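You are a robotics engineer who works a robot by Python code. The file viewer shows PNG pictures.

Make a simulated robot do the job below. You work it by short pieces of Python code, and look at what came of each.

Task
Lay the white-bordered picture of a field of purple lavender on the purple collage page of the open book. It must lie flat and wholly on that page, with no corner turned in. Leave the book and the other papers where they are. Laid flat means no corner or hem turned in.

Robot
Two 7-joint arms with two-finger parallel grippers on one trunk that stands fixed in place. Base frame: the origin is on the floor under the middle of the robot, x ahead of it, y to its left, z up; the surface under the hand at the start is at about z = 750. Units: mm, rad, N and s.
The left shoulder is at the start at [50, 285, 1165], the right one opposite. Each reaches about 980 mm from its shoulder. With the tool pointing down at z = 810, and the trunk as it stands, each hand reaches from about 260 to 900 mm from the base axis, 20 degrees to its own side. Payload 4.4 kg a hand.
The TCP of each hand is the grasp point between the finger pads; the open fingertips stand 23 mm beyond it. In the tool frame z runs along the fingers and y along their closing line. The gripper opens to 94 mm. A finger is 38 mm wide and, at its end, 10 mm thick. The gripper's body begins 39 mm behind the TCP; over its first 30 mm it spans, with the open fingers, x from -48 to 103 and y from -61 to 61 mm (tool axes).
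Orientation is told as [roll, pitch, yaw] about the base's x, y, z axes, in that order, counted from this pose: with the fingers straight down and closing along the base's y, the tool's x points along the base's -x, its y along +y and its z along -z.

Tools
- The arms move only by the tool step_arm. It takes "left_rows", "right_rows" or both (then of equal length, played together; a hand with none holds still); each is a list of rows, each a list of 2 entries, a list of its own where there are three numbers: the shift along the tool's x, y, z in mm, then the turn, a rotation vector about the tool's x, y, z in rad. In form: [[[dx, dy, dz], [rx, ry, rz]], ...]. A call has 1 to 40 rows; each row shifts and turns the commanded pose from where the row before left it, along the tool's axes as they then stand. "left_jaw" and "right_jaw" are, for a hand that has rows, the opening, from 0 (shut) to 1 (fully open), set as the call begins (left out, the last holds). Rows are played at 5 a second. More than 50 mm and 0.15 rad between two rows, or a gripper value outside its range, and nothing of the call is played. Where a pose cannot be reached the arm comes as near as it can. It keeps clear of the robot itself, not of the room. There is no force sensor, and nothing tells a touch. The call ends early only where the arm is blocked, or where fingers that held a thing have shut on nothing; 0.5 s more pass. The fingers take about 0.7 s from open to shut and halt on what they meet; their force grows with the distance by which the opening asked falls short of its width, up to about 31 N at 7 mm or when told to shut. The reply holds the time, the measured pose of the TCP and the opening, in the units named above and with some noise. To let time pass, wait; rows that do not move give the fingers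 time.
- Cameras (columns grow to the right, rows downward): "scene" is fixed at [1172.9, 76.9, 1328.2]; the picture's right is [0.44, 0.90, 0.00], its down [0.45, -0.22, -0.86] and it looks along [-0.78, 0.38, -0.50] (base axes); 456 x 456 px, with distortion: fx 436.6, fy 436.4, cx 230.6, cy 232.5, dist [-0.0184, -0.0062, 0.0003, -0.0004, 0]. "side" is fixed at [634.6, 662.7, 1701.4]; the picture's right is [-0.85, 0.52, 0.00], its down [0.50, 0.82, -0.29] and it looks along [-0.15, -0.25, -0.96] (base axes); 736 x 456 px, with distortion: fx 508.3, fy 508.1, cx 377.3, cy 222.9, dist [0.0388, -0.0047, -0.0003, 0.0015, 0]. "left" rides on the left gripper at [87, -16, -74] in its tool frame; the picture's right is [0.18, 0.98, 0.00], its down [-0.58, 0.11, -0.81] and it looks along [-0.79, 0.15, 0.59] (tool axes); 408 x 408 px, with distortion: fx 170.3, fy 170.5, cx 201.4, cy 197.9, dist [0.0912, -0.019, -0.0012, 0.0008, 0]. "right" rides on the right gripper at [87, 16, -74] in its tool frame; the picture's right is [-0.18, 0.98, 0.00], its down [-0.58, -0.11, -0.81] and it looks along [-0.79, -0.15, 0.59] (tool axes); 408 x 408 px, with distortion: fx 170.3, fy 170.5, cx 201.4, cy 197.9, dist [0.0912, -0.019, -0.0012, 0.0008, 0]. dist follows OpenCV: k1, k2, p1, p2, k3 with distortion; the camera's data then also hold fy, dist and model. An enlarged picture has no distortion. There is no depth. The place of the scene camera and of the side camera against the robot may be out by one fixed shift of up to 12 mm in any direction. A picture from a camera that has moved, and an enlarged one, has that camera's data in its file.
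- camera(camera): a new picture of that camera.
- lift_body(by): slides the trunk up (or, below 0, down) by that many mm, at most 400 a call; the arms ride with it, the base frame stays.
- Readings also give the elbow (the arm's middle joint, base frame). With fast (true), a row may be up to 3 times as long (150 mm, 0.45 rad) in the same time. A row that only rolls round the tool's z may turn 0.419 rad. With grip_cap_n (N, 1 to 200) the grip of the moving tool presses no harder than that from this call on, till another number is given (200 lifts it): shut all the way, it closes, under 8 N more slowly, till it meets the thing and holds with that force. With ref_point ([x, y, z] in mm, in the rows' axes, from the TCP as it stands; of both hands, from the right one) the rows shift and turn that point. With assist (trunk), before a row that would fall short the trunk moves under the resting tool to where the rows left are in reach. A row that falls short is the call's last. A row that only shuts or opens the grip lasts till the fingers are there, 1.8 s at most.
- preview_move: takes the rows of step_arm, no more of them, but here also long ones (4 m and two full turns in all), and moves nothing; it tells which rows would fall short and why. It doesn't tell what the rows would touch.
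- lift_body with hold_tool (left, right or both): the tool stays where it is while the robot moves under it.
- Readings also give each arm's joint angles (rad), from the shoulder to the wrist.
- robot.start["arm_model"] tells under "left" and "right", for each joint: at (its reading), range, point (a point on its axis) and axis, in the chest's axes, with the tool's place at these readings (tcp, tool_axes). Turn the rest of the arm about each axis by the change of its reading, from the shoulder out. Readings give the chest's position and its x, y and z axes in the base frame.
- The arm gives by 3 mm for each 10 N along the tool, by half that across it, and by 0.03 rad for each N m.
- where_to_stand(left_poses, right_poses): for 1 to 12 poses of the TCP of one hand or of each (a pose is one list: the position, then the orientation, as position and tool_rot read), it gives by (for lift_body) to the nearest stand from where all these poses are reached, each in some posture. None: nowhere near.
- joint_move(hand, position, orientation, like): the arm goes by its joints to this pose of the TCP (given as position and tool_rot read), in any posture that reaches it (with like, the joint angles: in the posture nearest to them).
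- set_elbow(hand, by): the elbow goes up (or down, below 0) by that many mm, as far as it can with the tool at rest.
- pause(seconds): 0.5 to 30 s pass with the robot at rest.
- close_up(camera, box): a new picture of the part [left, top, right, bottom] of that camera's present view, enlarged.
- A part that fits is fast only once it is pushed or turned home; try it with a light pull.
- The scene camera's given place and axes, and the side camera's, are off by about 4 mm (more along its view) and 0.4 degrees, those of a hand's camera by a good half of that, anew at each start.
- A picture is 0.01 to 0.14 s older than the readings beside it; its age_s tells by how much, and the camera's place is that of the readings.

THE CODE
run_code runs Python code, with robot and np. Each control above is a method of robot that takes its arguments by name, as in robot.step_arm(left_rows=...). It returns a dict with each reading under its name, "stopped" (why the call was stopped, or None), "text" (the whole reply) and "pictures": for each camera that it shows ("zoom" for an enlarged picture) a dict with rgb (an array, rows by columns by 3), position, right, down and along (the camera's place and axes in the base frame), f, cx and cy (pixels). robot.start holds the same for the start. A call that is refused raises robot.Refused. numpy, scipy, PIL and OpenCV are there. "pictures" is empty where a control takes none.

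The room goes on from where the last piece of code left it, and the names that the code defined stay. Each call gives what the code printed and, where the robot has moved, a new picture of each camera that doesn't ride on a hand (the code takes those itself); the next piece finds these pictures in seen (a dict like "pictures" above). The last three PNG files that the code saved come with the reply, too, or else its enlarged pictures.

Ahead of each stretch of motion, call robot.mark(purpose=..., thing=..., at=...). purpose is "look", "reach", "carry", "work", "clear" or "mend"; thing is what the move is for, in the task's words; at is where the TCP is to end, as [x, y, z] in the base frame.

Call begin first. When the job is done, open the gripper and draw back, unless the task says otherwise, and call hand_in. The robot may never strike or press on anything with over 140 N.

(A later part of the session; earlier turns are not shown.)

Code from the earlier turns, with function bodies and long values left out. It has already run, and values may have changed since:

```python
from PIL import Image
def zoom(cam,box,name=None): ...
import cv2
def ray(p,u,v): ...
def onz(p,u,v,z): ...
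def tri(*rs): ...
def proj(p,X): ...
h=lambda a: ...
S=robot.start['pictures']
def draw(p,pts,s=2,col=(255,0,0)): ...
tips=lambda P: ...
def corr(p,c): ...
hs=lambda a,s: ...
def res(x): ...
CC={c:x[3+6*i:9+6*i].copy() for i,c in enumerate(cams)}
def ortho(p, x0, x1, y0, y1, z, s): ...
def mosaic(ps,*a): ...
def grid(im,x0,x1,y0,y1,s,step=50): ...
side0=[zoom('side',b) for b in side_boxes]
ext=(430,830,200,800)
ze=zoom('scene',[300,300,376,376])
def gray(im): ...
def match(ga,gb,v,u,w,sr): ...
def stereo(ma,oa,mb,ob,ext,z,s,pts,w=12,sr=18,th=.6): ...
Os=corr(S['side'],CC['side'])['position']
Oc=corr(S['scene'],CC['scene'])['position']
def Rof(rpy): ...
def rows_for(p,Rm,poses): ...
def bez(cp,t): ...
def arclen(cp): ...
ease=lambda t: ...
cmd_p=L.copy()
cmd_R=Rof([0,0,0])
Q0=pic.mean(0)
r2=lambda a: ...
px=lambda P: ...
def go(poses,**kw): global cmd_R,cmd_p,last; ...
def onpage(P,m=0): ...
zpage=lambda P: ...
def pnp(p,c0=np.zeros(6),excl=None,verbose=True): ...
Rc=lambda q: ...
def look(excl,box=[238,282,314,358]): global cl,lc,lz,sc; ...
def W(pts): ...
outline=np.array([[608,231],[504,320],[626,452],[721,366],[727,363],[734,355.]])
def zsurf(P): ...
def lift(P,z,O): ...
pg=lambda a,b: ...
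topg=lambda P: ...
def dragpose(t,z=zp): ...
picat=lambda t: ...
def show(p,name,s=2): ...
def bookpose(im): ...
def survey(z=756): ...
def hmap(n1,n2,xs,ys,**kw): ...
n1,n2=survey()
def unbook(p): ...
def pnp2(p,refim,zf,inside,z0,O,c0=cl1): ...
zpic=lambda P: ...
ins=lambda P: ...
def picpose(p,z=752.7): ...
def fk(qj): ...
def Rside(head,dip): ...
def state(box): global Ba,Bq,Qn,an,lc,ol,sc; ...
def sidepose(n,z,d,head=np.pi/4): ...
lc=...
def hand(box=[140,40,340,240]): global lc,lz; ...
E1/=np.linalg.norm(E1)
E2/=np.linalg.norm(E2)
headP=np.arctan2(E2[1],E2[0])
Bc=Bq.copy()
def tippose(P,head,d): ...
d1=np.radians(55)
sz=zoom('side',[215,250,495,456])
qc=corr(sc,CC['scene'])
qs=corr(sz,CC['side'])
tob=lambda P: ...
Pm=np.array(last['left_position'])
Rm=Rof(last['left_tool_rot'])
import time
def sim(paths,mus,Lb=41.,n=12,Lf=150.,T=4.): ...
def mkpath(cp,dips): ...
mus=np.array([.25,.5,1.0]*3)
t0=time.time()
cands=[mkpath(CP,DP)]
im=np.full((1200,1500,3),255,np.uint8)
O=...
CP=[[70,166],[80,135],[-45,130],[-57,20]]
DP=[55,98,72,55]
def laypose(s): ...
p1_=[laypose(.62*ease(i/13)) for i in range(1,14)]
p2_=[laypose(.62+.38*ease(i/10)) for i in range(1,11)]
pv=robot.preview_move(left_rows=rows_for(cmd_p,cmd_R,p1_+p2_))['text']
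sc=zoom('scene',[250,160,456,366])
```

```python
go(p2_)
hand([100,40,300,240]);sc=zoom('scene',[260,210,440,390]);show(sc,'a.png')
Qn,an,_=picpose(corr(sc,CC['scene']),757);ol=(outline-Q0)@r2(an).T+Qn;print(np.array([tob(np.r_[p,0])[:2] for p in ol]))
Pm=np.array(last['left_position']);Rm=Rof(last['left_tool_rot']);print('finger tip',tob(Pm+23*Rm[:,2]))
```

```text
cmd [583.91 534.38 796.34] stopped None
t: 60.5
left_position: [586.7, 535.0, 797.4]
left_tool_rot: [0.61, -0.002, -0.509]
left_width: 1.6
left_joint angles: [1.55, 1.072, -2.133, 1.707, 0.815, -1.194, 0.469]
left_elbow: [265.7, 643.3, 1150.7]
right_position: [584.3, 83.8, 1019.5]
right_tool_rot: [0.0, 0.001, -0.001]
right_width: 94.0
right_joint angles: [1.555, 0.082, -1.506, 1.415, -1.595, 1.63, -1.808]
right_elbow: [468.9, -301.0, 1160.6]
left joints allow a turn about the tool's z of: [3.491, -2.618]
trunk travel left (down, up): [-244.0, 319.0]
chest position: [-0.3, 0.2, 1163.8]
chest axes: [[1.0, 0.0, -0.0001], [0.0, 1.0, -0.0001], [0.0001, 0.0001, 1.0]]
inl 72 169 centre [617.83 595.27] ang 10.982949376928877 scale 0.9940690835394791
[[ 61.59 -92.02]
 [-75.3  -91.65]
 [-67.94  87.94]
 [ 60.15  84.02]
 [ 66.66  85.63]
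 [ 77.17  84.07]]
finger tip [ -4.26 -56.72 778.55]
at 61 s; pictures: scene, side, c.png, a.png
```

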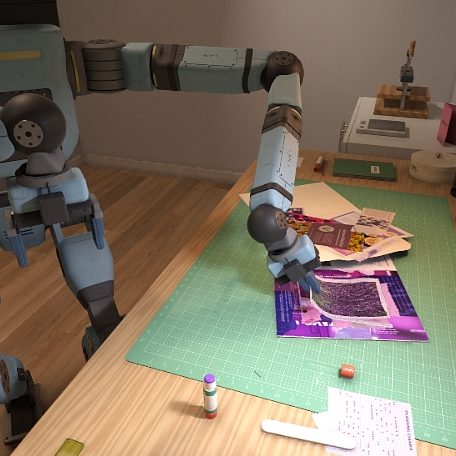

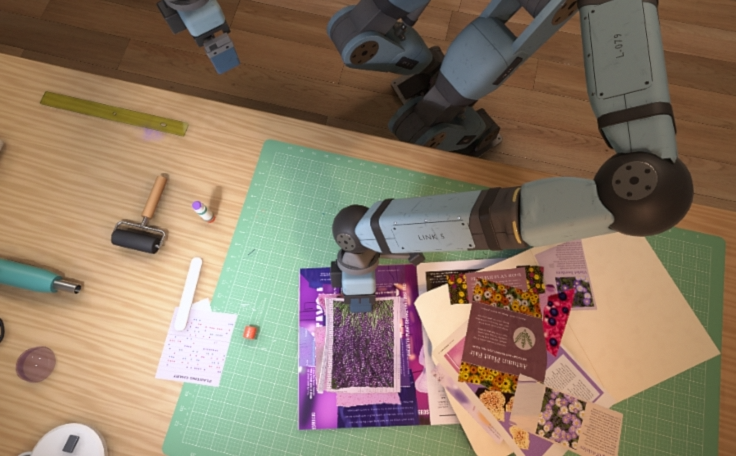

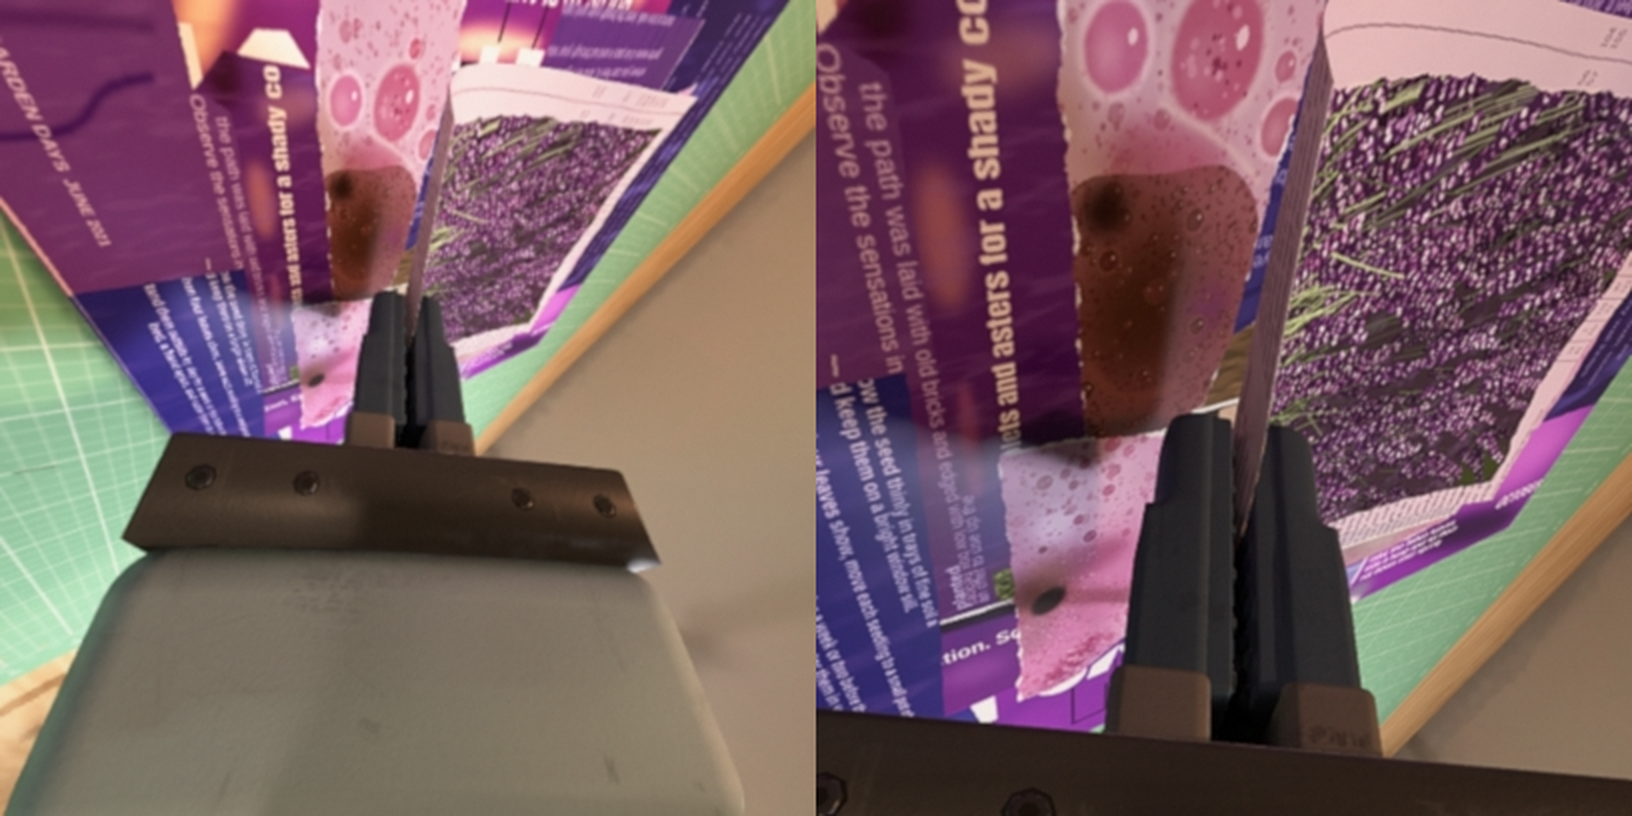

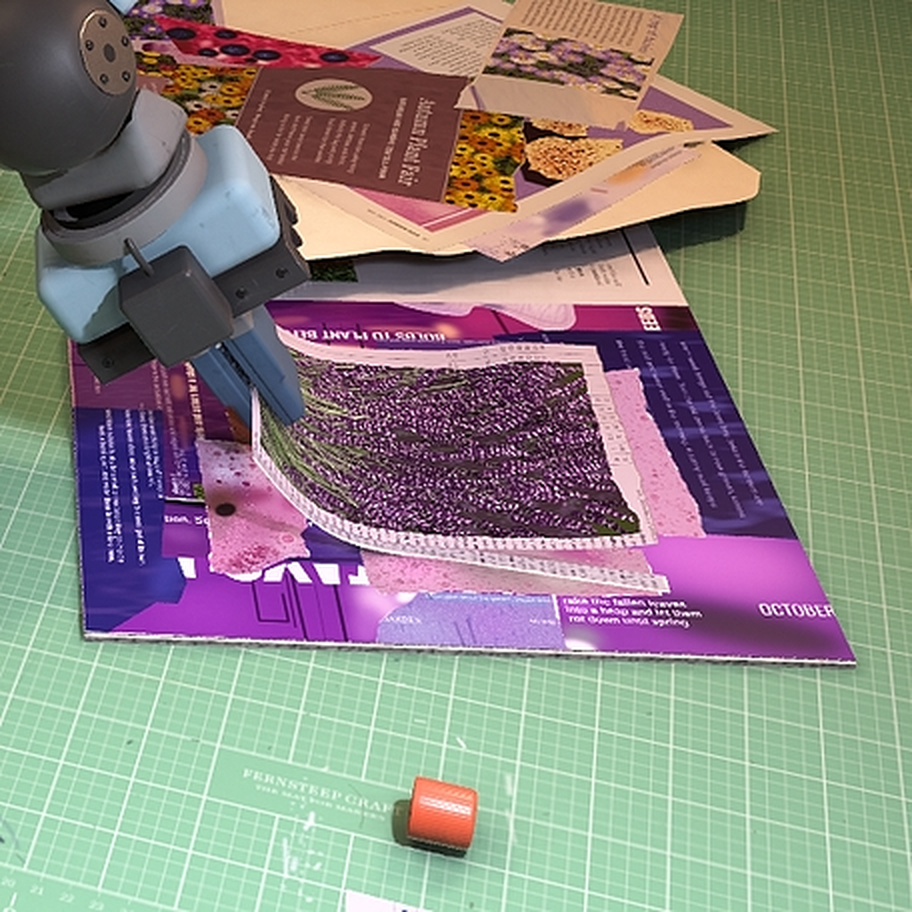

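```python
p0=cmd_p.copy();bk_=np.r_[-E2,0]
robot.mark(purpose='clear',thing='picture of a field of purple lavender',at=[float(v) for v in p0+62*bk_+[0,0,14]])
go([(p0,cmd_R)]+[(p0+bk_*a+[0,0,z],cmd_R) for a,z in((2,0),(8,-1),(16,-2),(25,-2),(35,-1),(46,2),(56,7),(62,14))],left_jaw=18/94,grip_cap_n=200)
hand([100,40,300,240]);sc=zoom('scene',[260,210,440,390]);show(sc,'a.png')
Qn,an,_=picpose(corr(sc,CC['scene']),757);ol=(outline-Q0)@r2(an).T+Qn;print(np.array([tob(np.r_[p,0])[:2] for p in ol]))
```

```text
cmd [553.46 480.37 810.34] stopped None
t: 62.9
left_position: [554.4, 480.4, 811.1]
left_tool_rot: [0.61, -0.002, -0.509]
left_width: 17.7
left_joint angles: [1.546, 1.068, -2.107, 1.862, 0.787, -1.319, 0.572]
left_elbow: [264.2, 646.9, 1149.4]
right_position: [584.2, 83.6, 1019.5]
right_tool_rot: [0.0, 0.001, -0.001]
right_width: 94.0
right_joint angles: [1.555, 0.082, -1.506, 1.415, -1.595, 1.63, -1.808]
right_elbow: [468.9, -301.0, 1160.6]
left joints allow a turn about the tool's z of: [3.665, -2.618]
trunk travel left (down, up): [-244.0, 319.0]
chest position: [-0.4, 0.1, 1163.8]
chest axes: [[1.0, 0.0, 0.0001], [0.0, 1.0, 0.0001], [-0.0001, -0.0001, 1.0]]
inl 132 221 centre [621.51 600.5 ] ang 10.127793641681553 scale 1.000785464844604
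[[ 60.88 -86.67]
 [-75.98 -84.26]
 [-65.95  95.2 ]
 [ 62.06  89.37]
 [ 68.6   90.88]
 [ 79.09  89.17]]
at 63 s; pictures: scene, side, c.png, a.png
```

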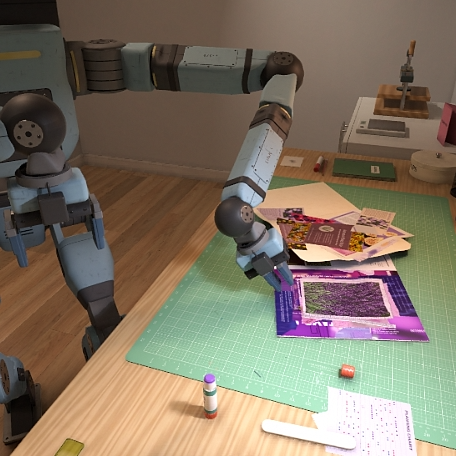

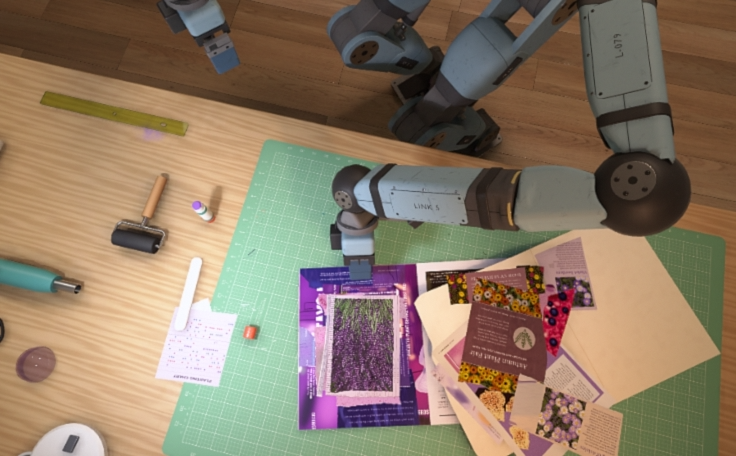

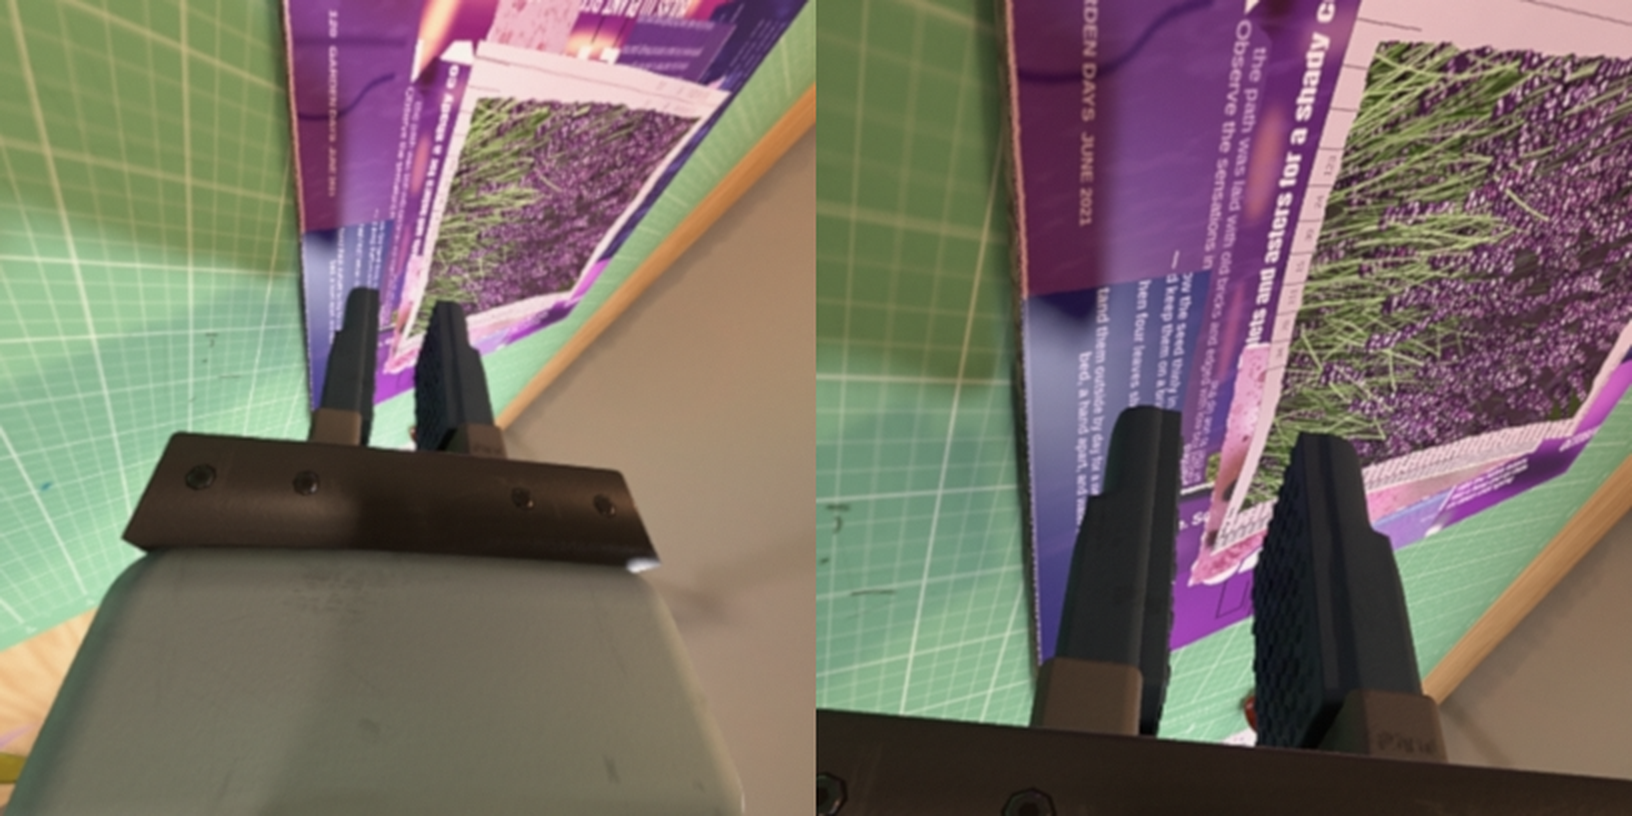

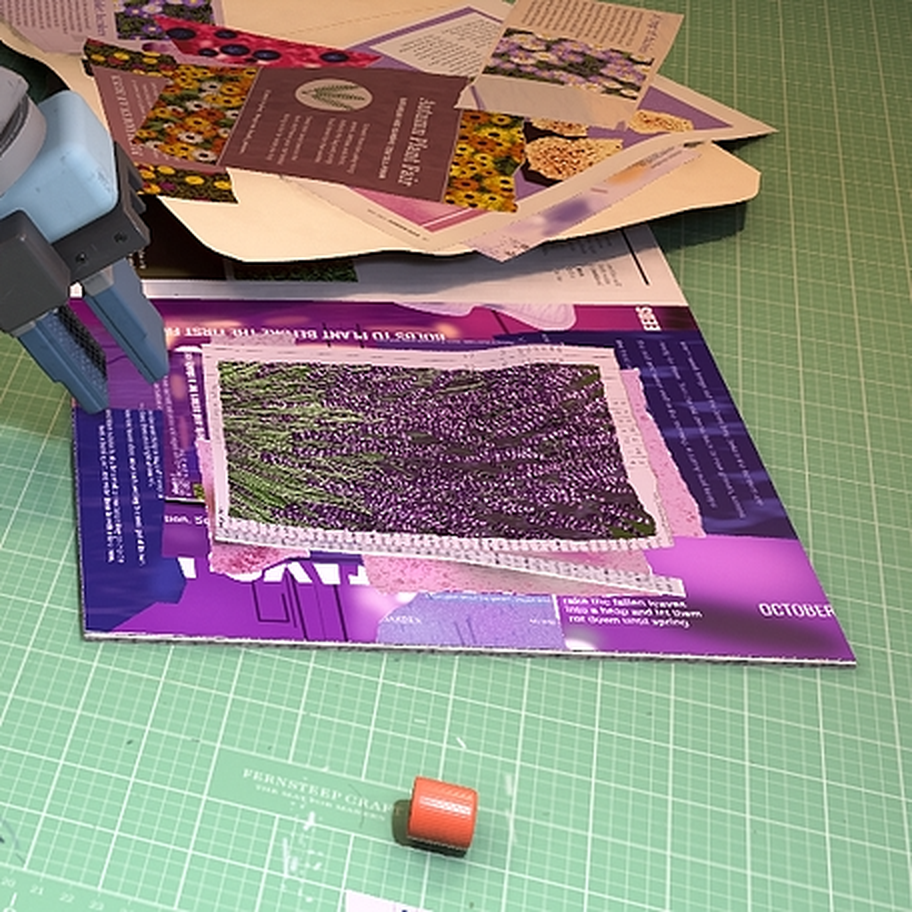

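```python
def flat():
    global n1,n2
    a=[corr(zoom('side',b),CC['side']) for b in [[240,250,500,440],[290,280,430,367],[290,325,430,412]]]
    b=[corr(zoom('scene',b),CC['scene']) for b in [[265,215,440,390],[290,255,370,335],[330,255,410,335]]]
    n1,n2=mosaic(a,*ext,756,2.2),mosaic(b,*ext,756,2.2)
    A=np.arange(-80,90,12);B=np.arange(-92,105,12)
    H=stereo(n1,Os,n2,Oc,ext,756,2.2,[Bc+a_*E1+b_*E2 for a_ in A for b_ in B],w=11,sr=45,th=.55).reshape(len(A),len(B),4)
    print('    ',' '.join('%4d'%y for y in B))
    for X,row in zip(A,H):print('%4d'%X,' '.join('%4.1f'%(p[2]-zpage(p)) if p[3]<1.0 else '   .' for p in row))
    Image.fromarray(n1[60:860,40:900]).save('a.png');show(zoom('scene',[290,240,410,360]),'b.png',2.5)
flat()
```

```text
-92  -80  -68  -56  -44  -32  -20   -8    4   16   28   40   52   64   76   88  100
 -80  0.1  0.4  0.2    .  0.1  0.2  0.2  0.3 -0.0    .    .    .    .    .    . 16.1    .
 -68  0.1  0.2  1.2  1.4    .    .    .    .    .    .    .    .    .    .    .    .    .
 -56  0.1  0.8  0.8  1.0  1.7  2.0  2.1  2.0  2.1  2.3  3.2    .    .  9.8  9.9 10.1  1.7
 -44  0.1  0.4  0.3  0.8  1.3  1.6  1.5  1.3  0.9  0.8  1.0    .    .    .  7.9  8.5  0.0
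 -32  0.0  0.5  0.5  0.6  1.1  1.2  1.1  0.7  0.4  0.4  0.4  1.3    .  5.3  6.3  6.9  0.0
 -20  0.0  0.9  0.7  0.8  1.0  0.9  0.8  0.4  0.3  0.4  0.4  1.1  2.6  4.9  5.8  7.1    .
  -8 -0.0  1.8  1.4  1.0  0.9  0.8  0.5  0.3  0.3  0.4  0.6  1.0  2.3  4.8  6.0  7.1  0.1
   4 -0.0  3.1  2.0  1.2  0.9  0.6  0.4  0.3  0.3  0.3  0.5  1.0  2.0  3.2  4.9  6.7  0.2
  16  0.0  3.7    .  1.0  0.7  0.5  0.4  0.3  0.2  0.2  0.4  0.7  1.9  3.1  4.6  5.7 -0.0
  28  0.0  3.4  1.8  0.7  0.3  0.4  0.5  0.4  0.3  0.4  0.5  0.8  2.0  3.3  5.2  6.2  0.1
  40  0.0  2.7  1.3  0.5  0.3  0.4  0.5  0.6  0.6  0.7  1.1  1.6  2.7  4.3  5.7  6.8  0.1
  52  0.1  2.5  1.1  0.4  0.3  0.4  0.7  0.9  1.0  1.3  1.8  2.7  3.6    .    .  9.2    .
  64  0.1    .    .  0.0  0.0  0.2  0.6    .  1.3  1.4  1.4  1.2    .    .  0.4 10.1    .
  76  0.1 -0.0  0.1  0.1  0.1  0.1  0.0  0.0  0.1  0.0  0.1  0.7  0.5  0.3  0.2  0.2    .
  88    .  0.2  0.2  0.3  0.3  0.1 -0.0  0.0  0.0  0.0  0.1 -0.1  0.0  0.1  0.1  0.1  0.0
at 63 s; pictures: a.png, b.png
```

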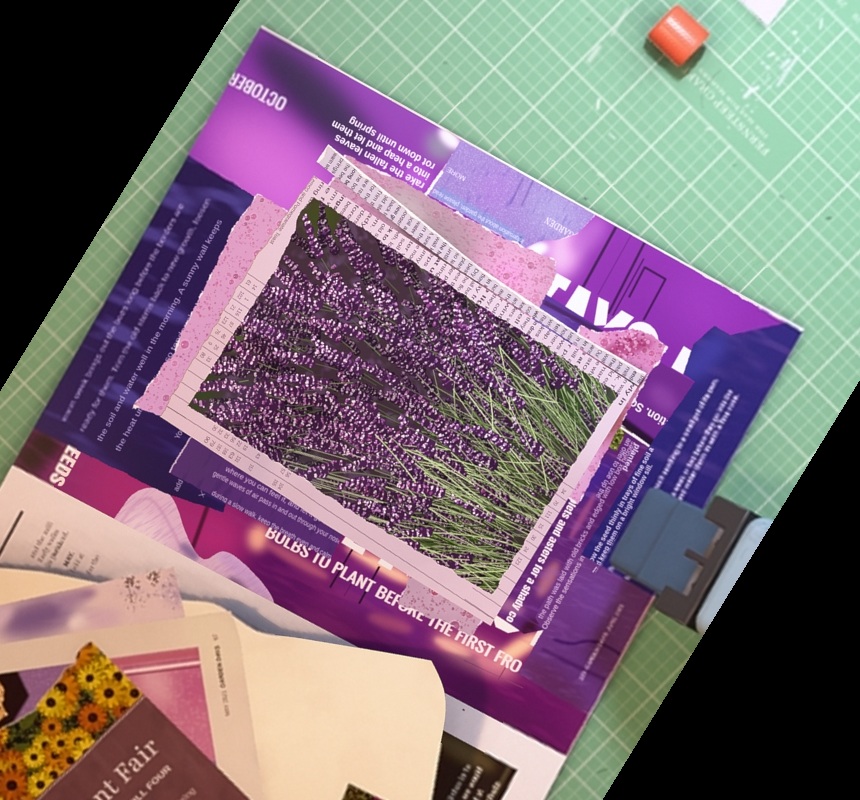

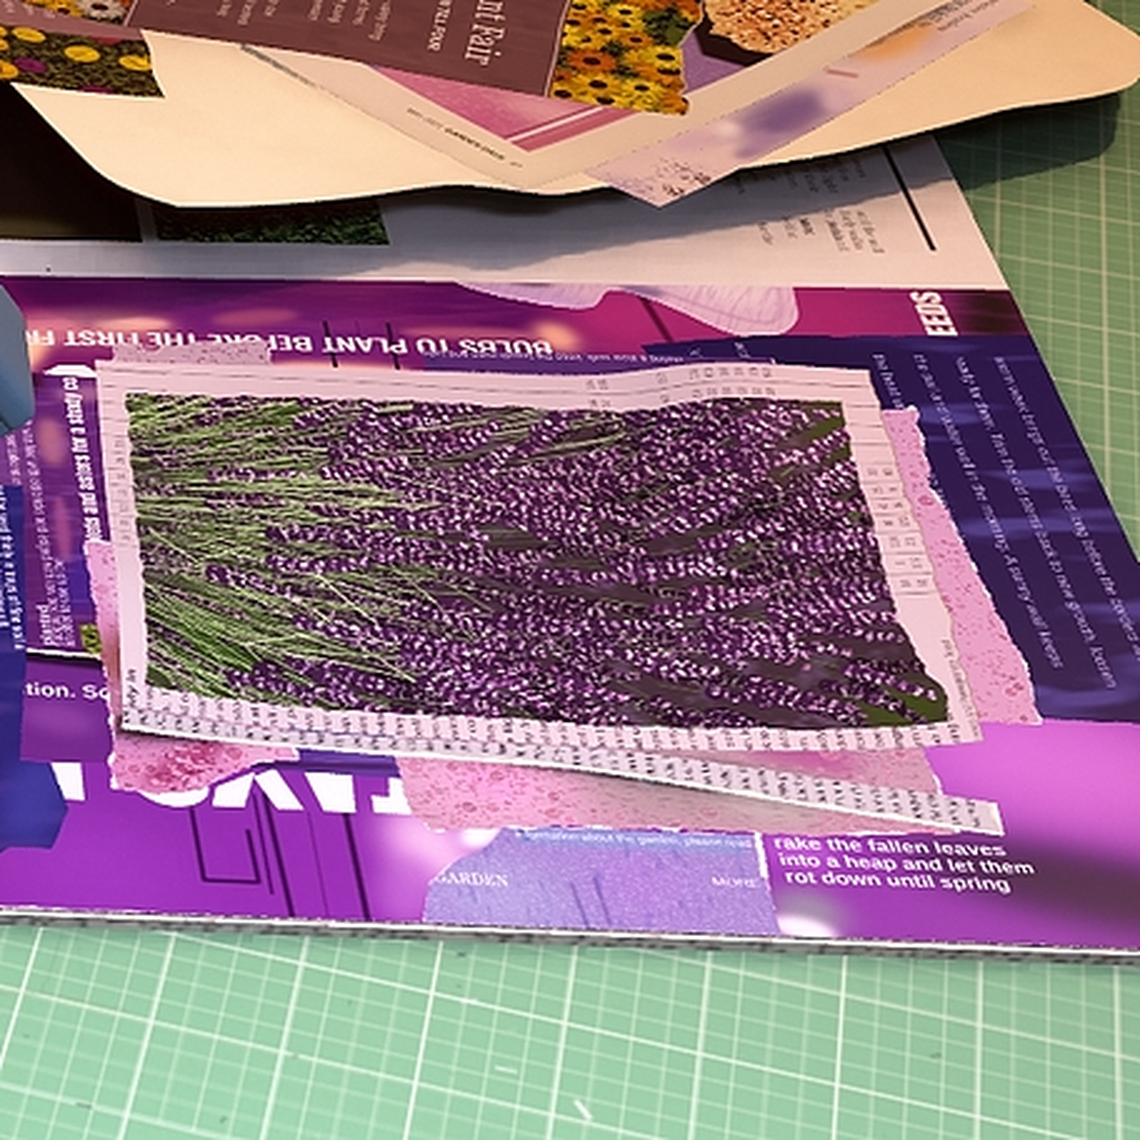

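```python
import os,glob
fs=sorted(glob.glob('*'));print(len(fs),fs[-70:])
im=Image.open([f for f in fs if 'zoom' in f][-1]);print(im.info)
```

```text
6 ['a.png', 'b.png', 'c.png', 'now.json', 'pics', 'printed.txt']
Traceback (most recent call last):
  File "code40", line 4, in <module>
    im=Image.open([f for f in fs if 'zoom' in f][-1]);print(im.info)
                  ~~~~~~~~~~~~~~~~~~~~~~~~~~~~~~^^^^
IndexError: list index out of range
at 63 s; pictures: none, as the robot has not moved
```

```python
fs=sorted(glob.glob('pics/*.png'));print(len(fs))
for f_ in fs[-62:]:
    im=Image.open(f_);print(f_,im.size,str(im.info)[:260])
```

```text
214
pics/150_zoom.png (456, 456) {}
pics/157_scene.png (456, 456) {}
pics/157_side.png (736, 456) {}
pics/160_zoom.png (736, 454) {}
pics/161_zoom.png (456, 456) {}
pics/162_left.png (408, 408) {}
pics/163_zoom.png (408, 408) {}
pics/164_scene.png (456, 456) {}
pics/164_side.png (736, 456) {}
pics/167_zoom.png (736, 454) {}
pics/168_zoom.png (456, 456) {}
pics/169_left.png (408, 408) {}
pics/170_zoom.png (408, 408) {}
pics/171_scene.png (456, 456) {}
pics/171_side.png (736, 456) {}
pics/175_left.png (408, 408) {}
pics/176_zoom.png (408, 408) {}
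pics/177_zoom.png (456, 456) {}
pics/178_scene.png (456, 456) {}
pics/178_side.png (736, 456) {}
pics/179_zoom.png (736, 454) {}
pics/180_zoom.png (736, 454) {}
pics/181_zoom.png (736, 454) {}
pics/182_zoom.png (736, 454) {}
pics/183_zoom.png (736, 454) {}
pics/184_zoom.png (736, 454) {}
pics/185_zoom.png (456, 456) {}
pics/186_zoom.png (456, 456) {}
pics/187_zoom.png (456, 456) {}
pics/191_left.png (408, 408) {}
pics/192_zoom.png (408, 408) {}
pics/193_zoom.png (456, 456) {}
pics/194_scene.png (456, 456) {}
pics/194_side.png (736, 456) {}
pics/197_left.png (408, 408) {}
pics/198_zoom.png (408, 408) {}
pics/199_zoom.png (456, 456) {}
pics/200_zoom.png (736, 454) {}
pics/201_scene.png (456, 456) {}
pics/201_side.png (736, 456) {}
pics/204_left.png (408, 408) {}
pics/205_zoom.png (408, 408) {}
pics/206_zoom.png (456, 456) {}
pics/207_scene.png (456, 456) {}
pics/207_side.png (736, 456) {}
pics/209_left.png (408, 408) {}
pics/210_zoom.png (408, 408) {}
pics/211_zoom.png (456, 456) {}
pics/212_scene.png (456, 456) {}
pics/212_side.png (736, 456) {}
pics/214_left.png (408, 408) {}
pics/215_zoom.png (408, 408) {}
pics/216_zoom.png (456, 456) {}
pics/217_scene.png (456, 456) {}
pics/217_side.png (736, 456) {}
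pics/218_zoom.png (736, 454) {}
pics/219_zoom.png (736, 454) {}
pics/220_zoom.png (736, 454) {}
pics/221_zoom.png (456, 456) {}
pics/222_zoom.png (456, 456) {}
pics/223_zoom.png (456, 456) {}
pics/224_zoom.png (456, 456) {}
at 63 s; pictures: none, as the robot has not moved
```

```python
def old(cam,box,f_):
    p=corr(zoom(cam,box),CC[cam]);p['rgb']=np.array(Image.open(f_).convert('RGB'));return p
oa=old('side',[265,75,425,205],'pics/179_zoom.png');ob=old('scene',[60,220,220,380],'pics/177_zoom.png')
eE=(320,650,80,400)
i1,_=ortho(oa,*eE,756,2.2);i2,_=ortho(ob,*eE,756,2.2)
Qe=np.array([479.5,234.2]);ae=np.radians(-4.82-10.1)
A=np.arange(-62,75,10);B=np.arange(-20,100,9)
H=stereo(i1,Os,i2,Oc,eE,756,2.2,[Qe+r2(ae)@(Bc+a_*E1+b_*E2-Qn) for a_ in A for b_ in B],w=9,sr=35,th=.5).reshape(len(A),len(B),4)
print('    ',' '.join('%4d'%y for y in B))
for X,row in zip(A,H):print('%4d'%X,' '.join('%4.1f'%(p[2]-zpage(p)+3.75) if p[3]<1.5 else '   .' for p in row))
H=stereo(n1,Os,n2,Oc,ext,756,2.2,[Bc+a_*E1+b_*E2 for a_ in A for b_ in B],w=8,sr=55,th=.45).reshape(len(A),len(B),4)
print('now ',' '.join('%4d'%y for y in B))
for X,row in zip(A,H):print('%4d'%X,' '.join('%4.1f'%(p[2]-zpage(p)) if p[3]<1.0 else '   .' for p in row))
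ca=corr(zoom('scene',[309,333,385,409]),CC['scene']);cb=corr(zoom('side',[190,294,312,370]),CC['side'])
def capblob(p):
    hsv=cv2.cvtColor(p['rgb'],cv2.COLOR_RGB2HSV);m=(((hsv[...,0]<12)|(hsv[...,0]>175))&(hsv[...,1]>110)).astype(np.uint8)
    m=cv2.morphologyEx(m,cv2.MORPH_OPEN,np.ones((3,3)));c=max(cv2.findContours(m,0,1)[0],key=cv2.contourArea);c=cv2.convexHull(c);M=cv2.moments(c)
    return (M['m10']/M['m00'],M['m01']/M['m00']),c[:,0]
def cappose(ca,cb):
    (a,_),(b,c)=capblob(ca),capblob(cb);P,e=tri(ray(ca,*a),ray(cb,*b));rect=cv2.minAreaRect(np.float32([onz(cb,*uv,P[2])[:2] for uv in c]));print('cap',P,e[0],rect);return P
cap1=cappose(ca,cb);cap0=cappose(corr(ze,CC['scene']),corr(side0[2],CC['side']));print(np.linalg.norm(cap1-cap0),tob(cap0))
show(zoom('scene',[335,260,411,336]),'b.png',2.5)
```

```text
-20  -11   -2    7   16   25   34   43   52   61   70   79   88   97
 -62  0.2  0.8  1.4  2.1  2.6    .    .    .  1.5    .  1.1  0.6  0.7  0.7
 -52  0.6  1.1  2.0  2.6  3.4  4.2    .    .  2.1  1.8  1.3  0.9  0.9  0.7
 -42  0.8  1.7  2.5  3.4  3.9  4.6  4.8  4.2  3.1  2.4  1.7  1.3  1.3 10.7
 -32  0.9  1.8  2.7  3.5  4.1  4.4  4.5  4.2  3.6  2.7  2.0  1.7  1.7  2.0
 -22  1.1  1.9  2.7  3.5  3.9  4.1  3.8  3.3  3.0  2.6  2.4  2.5  2.6    .
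 -12  1.2  2.1  2.7  3.2  3.6  3.3  3.1  2.6  2.1  2.5  2.7  3.1  3.5 -4.6
  -2  1.1  2.0  2.6  3.1  3.4  3.2  2.6  2.1  1.5  1.3  1.8  2.6  2.7  0.3
   8  1.0  1.8  2.5  3.2  3.3  3.1  2.4  1.6  1.2  0.8  0.9  1.4  2.2 -4.9
  18  0.9  1.5  2.4  3.0  3.2  2.7  1.9  1.0  0.7  0.7  0.8  1.3  1.4  5.2
  28  0.6  1.5  2.0  2.6  2.7  2.1  1.2  0.7  0.5  0.5  0.7  1.4  2.4  0.3
  38  0.4  0.9  1.6  2.0  2.1  1.8  0.9  0.5  0.5  0.5  0.9  1.4  2.0 10.6
  48 -0.1  0.5  0.9  1.2  1.4  1.1  0.9  0.7  0.7  0.7  1.0  1.8  2.3  0.3
  58 -0.1  0.3  0.6  0.9  0.9  1.1  0.9  0.9  0.9  0.9  1.4  2.3  3.3  0.2
  68    .  0.1  0.6  1.0  0.9  1.0  0.8  0.6  0.5  0.5  0.5  0.5  0.3  0.2
now   -20  -11   -2    7   16   25   34   43   52   61   70   79   88   97
 -62  2.3  2.3  2.3  2.4  2.7    .    .    .    .    . 10.9 11.1    .    .
 -52  1.9  1.7  1.6  1.5  1.6  2.0  2.3 11.9    .  8.8  9.5  9.6  9.7    .
 -42  1.4  1.2  1.0  0.7  0.7  0.7  0.9  2.6    .  7.1  7.4  7.8  8.4    .
 -32  1.1  0.8  0.6  0.4  0.4  0.4  0.6  2.1  4.2  5.3  5.7  6.4  7.2    .
 -22  0.8  0.6  0.4  0.4  0.4  0.4  0.5  1.3  2.6  4.8  5.3  6.0  7.1    .
 -12  0.5  0.4  0.3  0.3  0.4  0.5  0.6  1.6  3.0  4.2  5.4  6.5  7.7    .
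  -2  0.5  0.4  0.3  0.3  0.4  0.5  0.8  1.4  2.1  3.5  4.6  5.6  7.0    .
   8  0.4  0.3  0.3  0.3  0.2  0.3  0.6  1.1  1.9  2.8  4.0  5.0  6.7    .
  18  0.4  0.4  0.4  0.2  0.2  0.3  0.5  1.1  1.9  2.8  4.1  5.3  5.5    .
  28  0.5  0.4  0.4  0.3  0.3  0.5  0.5  1.2  2.1  3.0  4.1  6.0  7.6  0.2
  38  0.5  0.6  0.6  0.6  0.6  0.8  0.8  1.9  2.6  3.7  4.8  7.0  8.1  0.1
  48  0.6  0.8  0.9  1.0  1.3  1.5  1.9  2.7  3.4  4.1  5.4  6.9  8.0    .
  58  0.7  1.0  1.2  1.6  1.8    .    .  3.6    .  4.8  6.3    .    .    .
  68  0.1 -0.1    .    .    .    .    .  0.8  0.8  0.7  0.5  0.4  0.5    .
cap [785.74 475.42 762.57] 0.0381774240801092 ((785.7572021484375, 475.42938232421875), (21.13913345336914, 20.624914169311523), 46.29616165161133)
cap [729.7  531.91 762.7 ] 0.15436547546513218 ((729.7646484375, 532.0221557617188), (21.615676879882812, 19.791744232177734), 64.66229248046875)
79.56452593300881 [121.85  -2.35 762.7 ]
at 63 s; pictures: b.png
```

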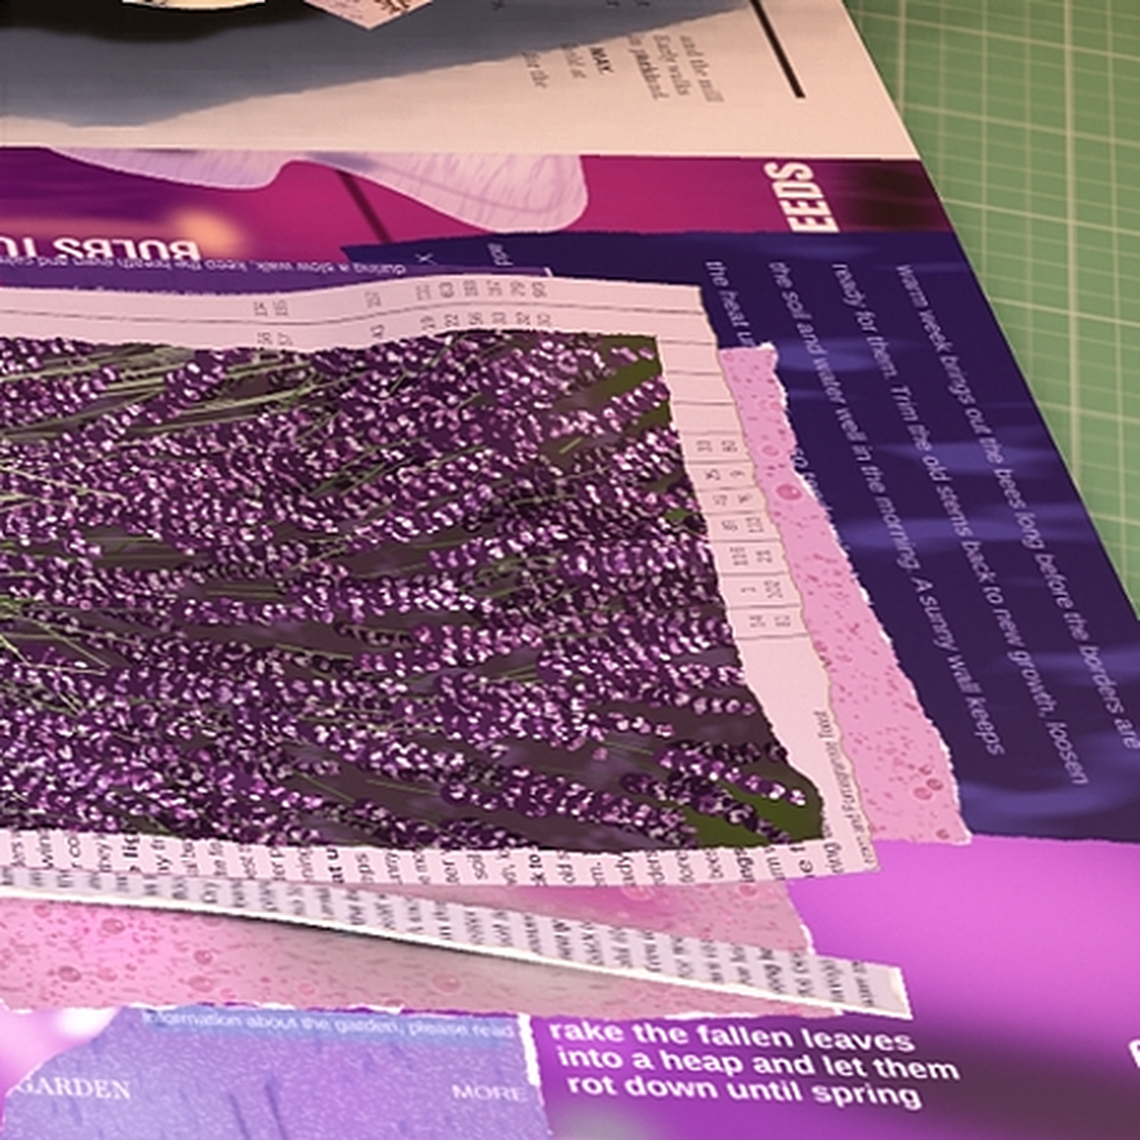

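```python
off=np.array([-1,1.5,-.8]);yc=np.radians(-44);outw=np.array([np.cos(yc),np.sin(yc),0])
tipS=cmd_p-off+23*cmd_R[:,2];tipE=np.r_[cap1[:2],781]+6.5*outw
f,ln=arclen([tipS,tipS+[10,-10,55],tipE+[-20,0,70],tipE]);N=12
poses=[tippose(f(ease(i/N)),headP+(yc+np.pi/2-headP)*ease(i/N),d1+(np.pi/2-d1)*ease(i/N)) for i in range(1,N+1)]
pv=robot.preview_move(left_rows=rows_for(cmd_p,cmd_R,poses+[tippose(np.r_[cap1[:2],755],yc+np.pi/2,np.pi/2)]))['text'];print(pv);assert pv.startswith('every')
robot.mark(purpose='mend',thing='glue stick cap',at=[float(v) for v in poses[-1][0]])
go(poses,left_jaw=0)
hand([130,70,270,210]);sc=zoom('scene',[309,325,385,401]);show(sc,'a.png')
```

```text
every row is in reach
cmd [789.41 472.4  803.2 ] stopped None
t: 65.7
left_position: [790.0, 472.5, 802.4]
left_tool_rot: [-0.008, -0.002, -0.763]
left_width: 0.2
left_joint angles: [1.374, 0.55, -1.782, 0.644, 1.731, -1.251, -0.679]
left_elbow: [410.5, 486.7, 1089.8]
right_position: [584.3, 83.6, 1019.5]
right_tool_rot: [0.0, 0.001, -0.001]
right_width: 94.0
right_joint angles: [1.553, 0.082, -1.508, 1.415, -1.597, 1.63, -1.808]
right_elbow: [468.9, -301.0, 1160.6]
left joints allow a turn about the tool's z of: [2.269, -3.665]
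trunk travel left (down, up): [-244.0, 319.0]
chest position: [-0.3, -0.3, 1165.7]
chest axes: [[1.0, 0.0, 0.0], [0.0, 1.0, 0.0], [0.0, 0.0, 1.0]]
at 66 s; pictures: scene, side, c.png, a.png
```

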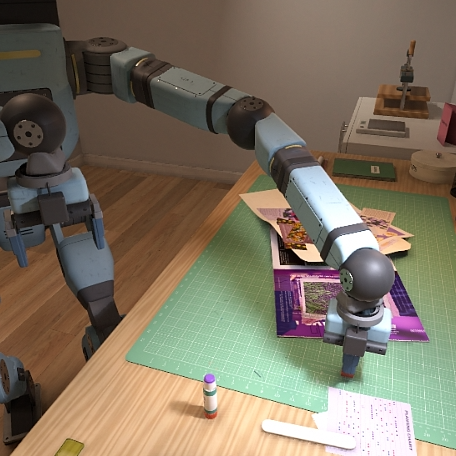

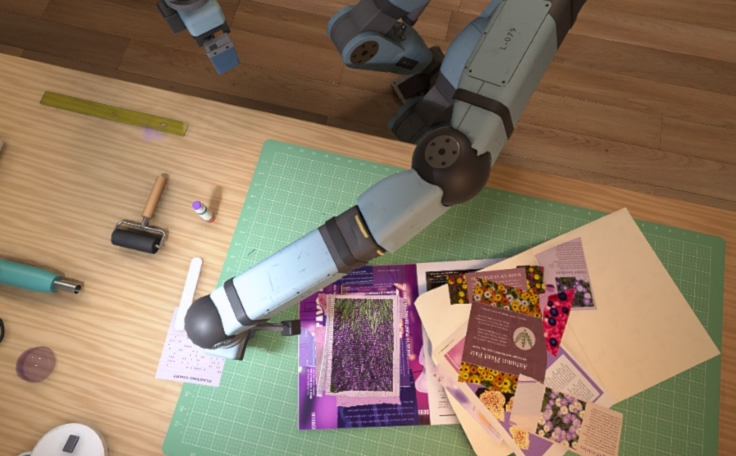

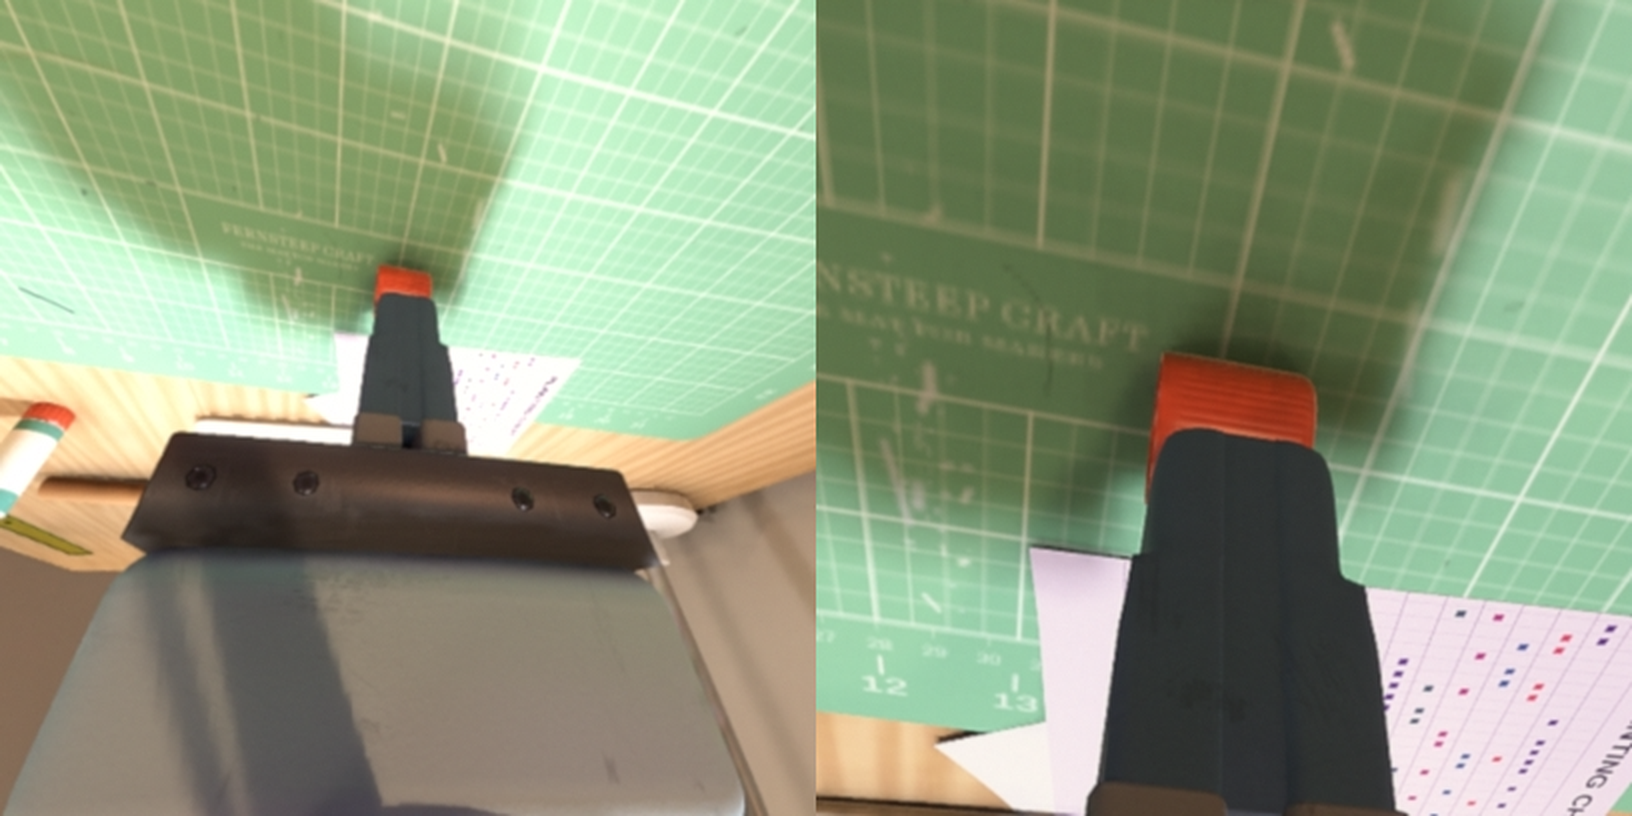

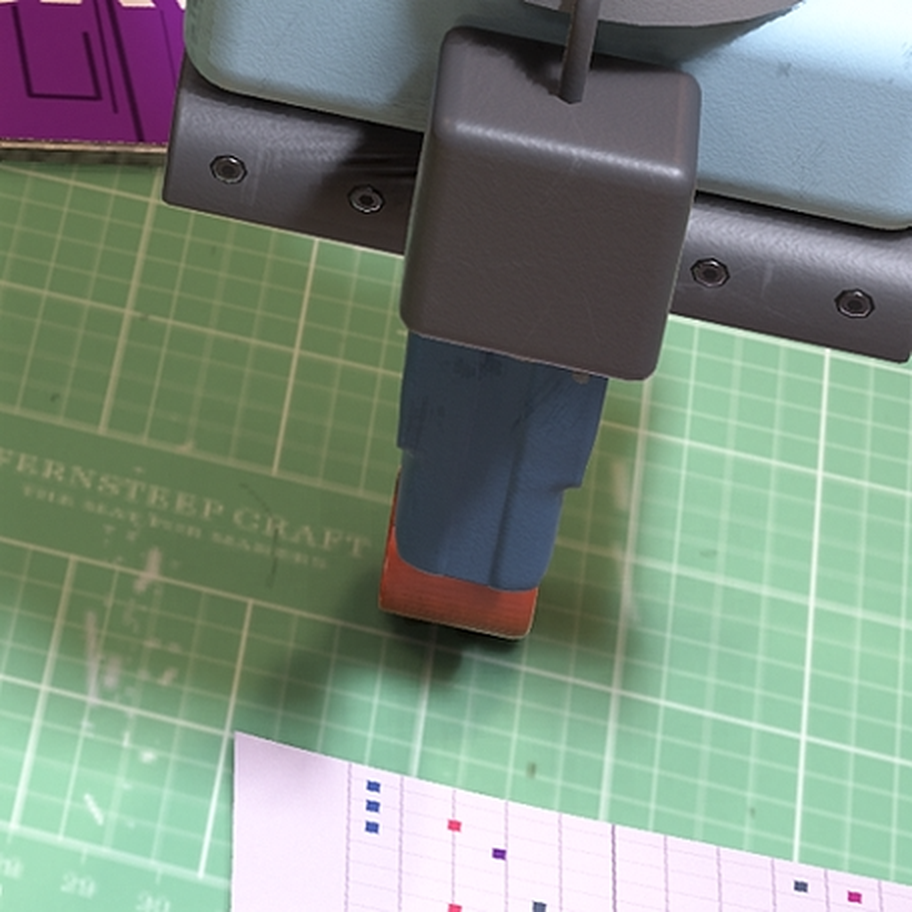

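```python
zmat=lambda P:zpage(P)-3.6
refm=mosaic([corr(p,CC['side']) for p in [S['side']]+side0],*ext,752.1,2.2)
insm=lambda P:topg(P)[0]>135 and np.linalg.norm(P[:2]-cap1[:2])>25 and (P[:2]-cap1[:2])@outw[:2]<15
tp,q=pnp2(lc,refm,zmat,insm,752.1,Os);print(tp,tp[2]-zmat(tp))
# cap diameter from its outline across the axis
for p in (ca,cb):
    _,c=capblob(p);ax=np.array([np.cos(np.radians(46.3)),np.sin(np.radians(46.3)),0]);v=cap1-p['position'];D_=np.linalg.norm(v);v/=D_;w=np.cross(ax,v);w/=np.linalg.norm(w)
    s=[(ray(p,*uv)[1]@w)*D_ for uv in c];print('diam',max(s)-min(s),D_/p['f'])
```

```text
523 med res 0.04392206841089427 [-2.52  2.14 -0.09] [-0.09  0.09 -0.05]
[788.09 471.36 779.43] 27.441879768514582
diam 19.577583169738546 0.3079833085551207
diam 19.97423017005956 0.3190980017979448
at 66 s; pictures: none, as the robot has not moved
```

```python
p0=cmd_p.copy();Rk=cmd_R.copy();axv=np.array([-outw[1],outw[0],0])
p1=p0+3*outw+1.2*axv-[0,0,8.7]
poses=[(p1+[0,0,4.5],Rk),(p1+[0,0,1.5],Rk),(p1,Rk)]+[(p1-outw*30*ease(i/6),Rk) for i in range(1,7)]+[(p1-outw*30+[0,0,z],Rk) for z in(1.5,5)]
go(poses)
hand([130,70,270,210]);sc=zoom('scene',[309,325,385,401]);show(sc,'a.png')
tp,q=pnp2(lc,refm,zmat,lambda P:topg(P)[0]>125 and (P[:2]-cap1[:2])@outw[:2]<0 and abs((P-cap1)@axv)>22,752.1,Os);print(tp,tp[2]-zmat(tp))
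def capfront(p):
    _,c=capblob(p);P=np.array([onz(p,*uv,cap1[2]) for uv in c])-cap1;return (P@outw).max(),(P@axv).min(),(P@axv).max()
print(capfront(ca),capfront(corr(sc,CC['scene'])))
```

```text
cmd [770.82 492.02 799.5 ] stopped None
t: 68.2
left_position: [772.5, 493.9, 799.8]
left_tool_rot: [-0.006, -0.002, -0.763]
left_width: 0.2
left_joint angles: [1.386, 0.621, -1.815, 0.735, 1.74, -1.225, -0.661]
left_elbow: [395.8, 512.9, 1097.1]
right_position: [584.1, 83.7, 1019.6]
right_tool_rot: [0.0, 0.001, -0.001]
right_width: 94.0
right_joint angles: [1.553, 0.082, -1.508, 1.415, -1.597, 1.63, -1.81]
right_elbow: [468.9, -301.0, 1160.6]
left joints allow a turn about the tool's z of: [2.269, -3.665]
trunk travel left (down, up): [-244.0, 319.0]
chest position: [-0.5, -0.3, 1165.7]
chest axes: [[1.0, 0.0, 0.0002], [0.0, 1.0, 0.0], [-0.0002, 0.0, 1.0]]
478 med res 0.04840078617669446 [-2.17  1.87  0.35] [-0.05  0.25 -0.07]
[770.6  491.13 776.19] 24.132671178453393
(np.float64(13.543474440146657), np.float64(-10.64311524943074), np.float64(10.74860910906674)) (np.float64(3.5679250341982156), np.float64(-10.456946480861536), np.float64(10.978712106020168))
at 69 s; pictures: scene, side, c.png, a.png
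```

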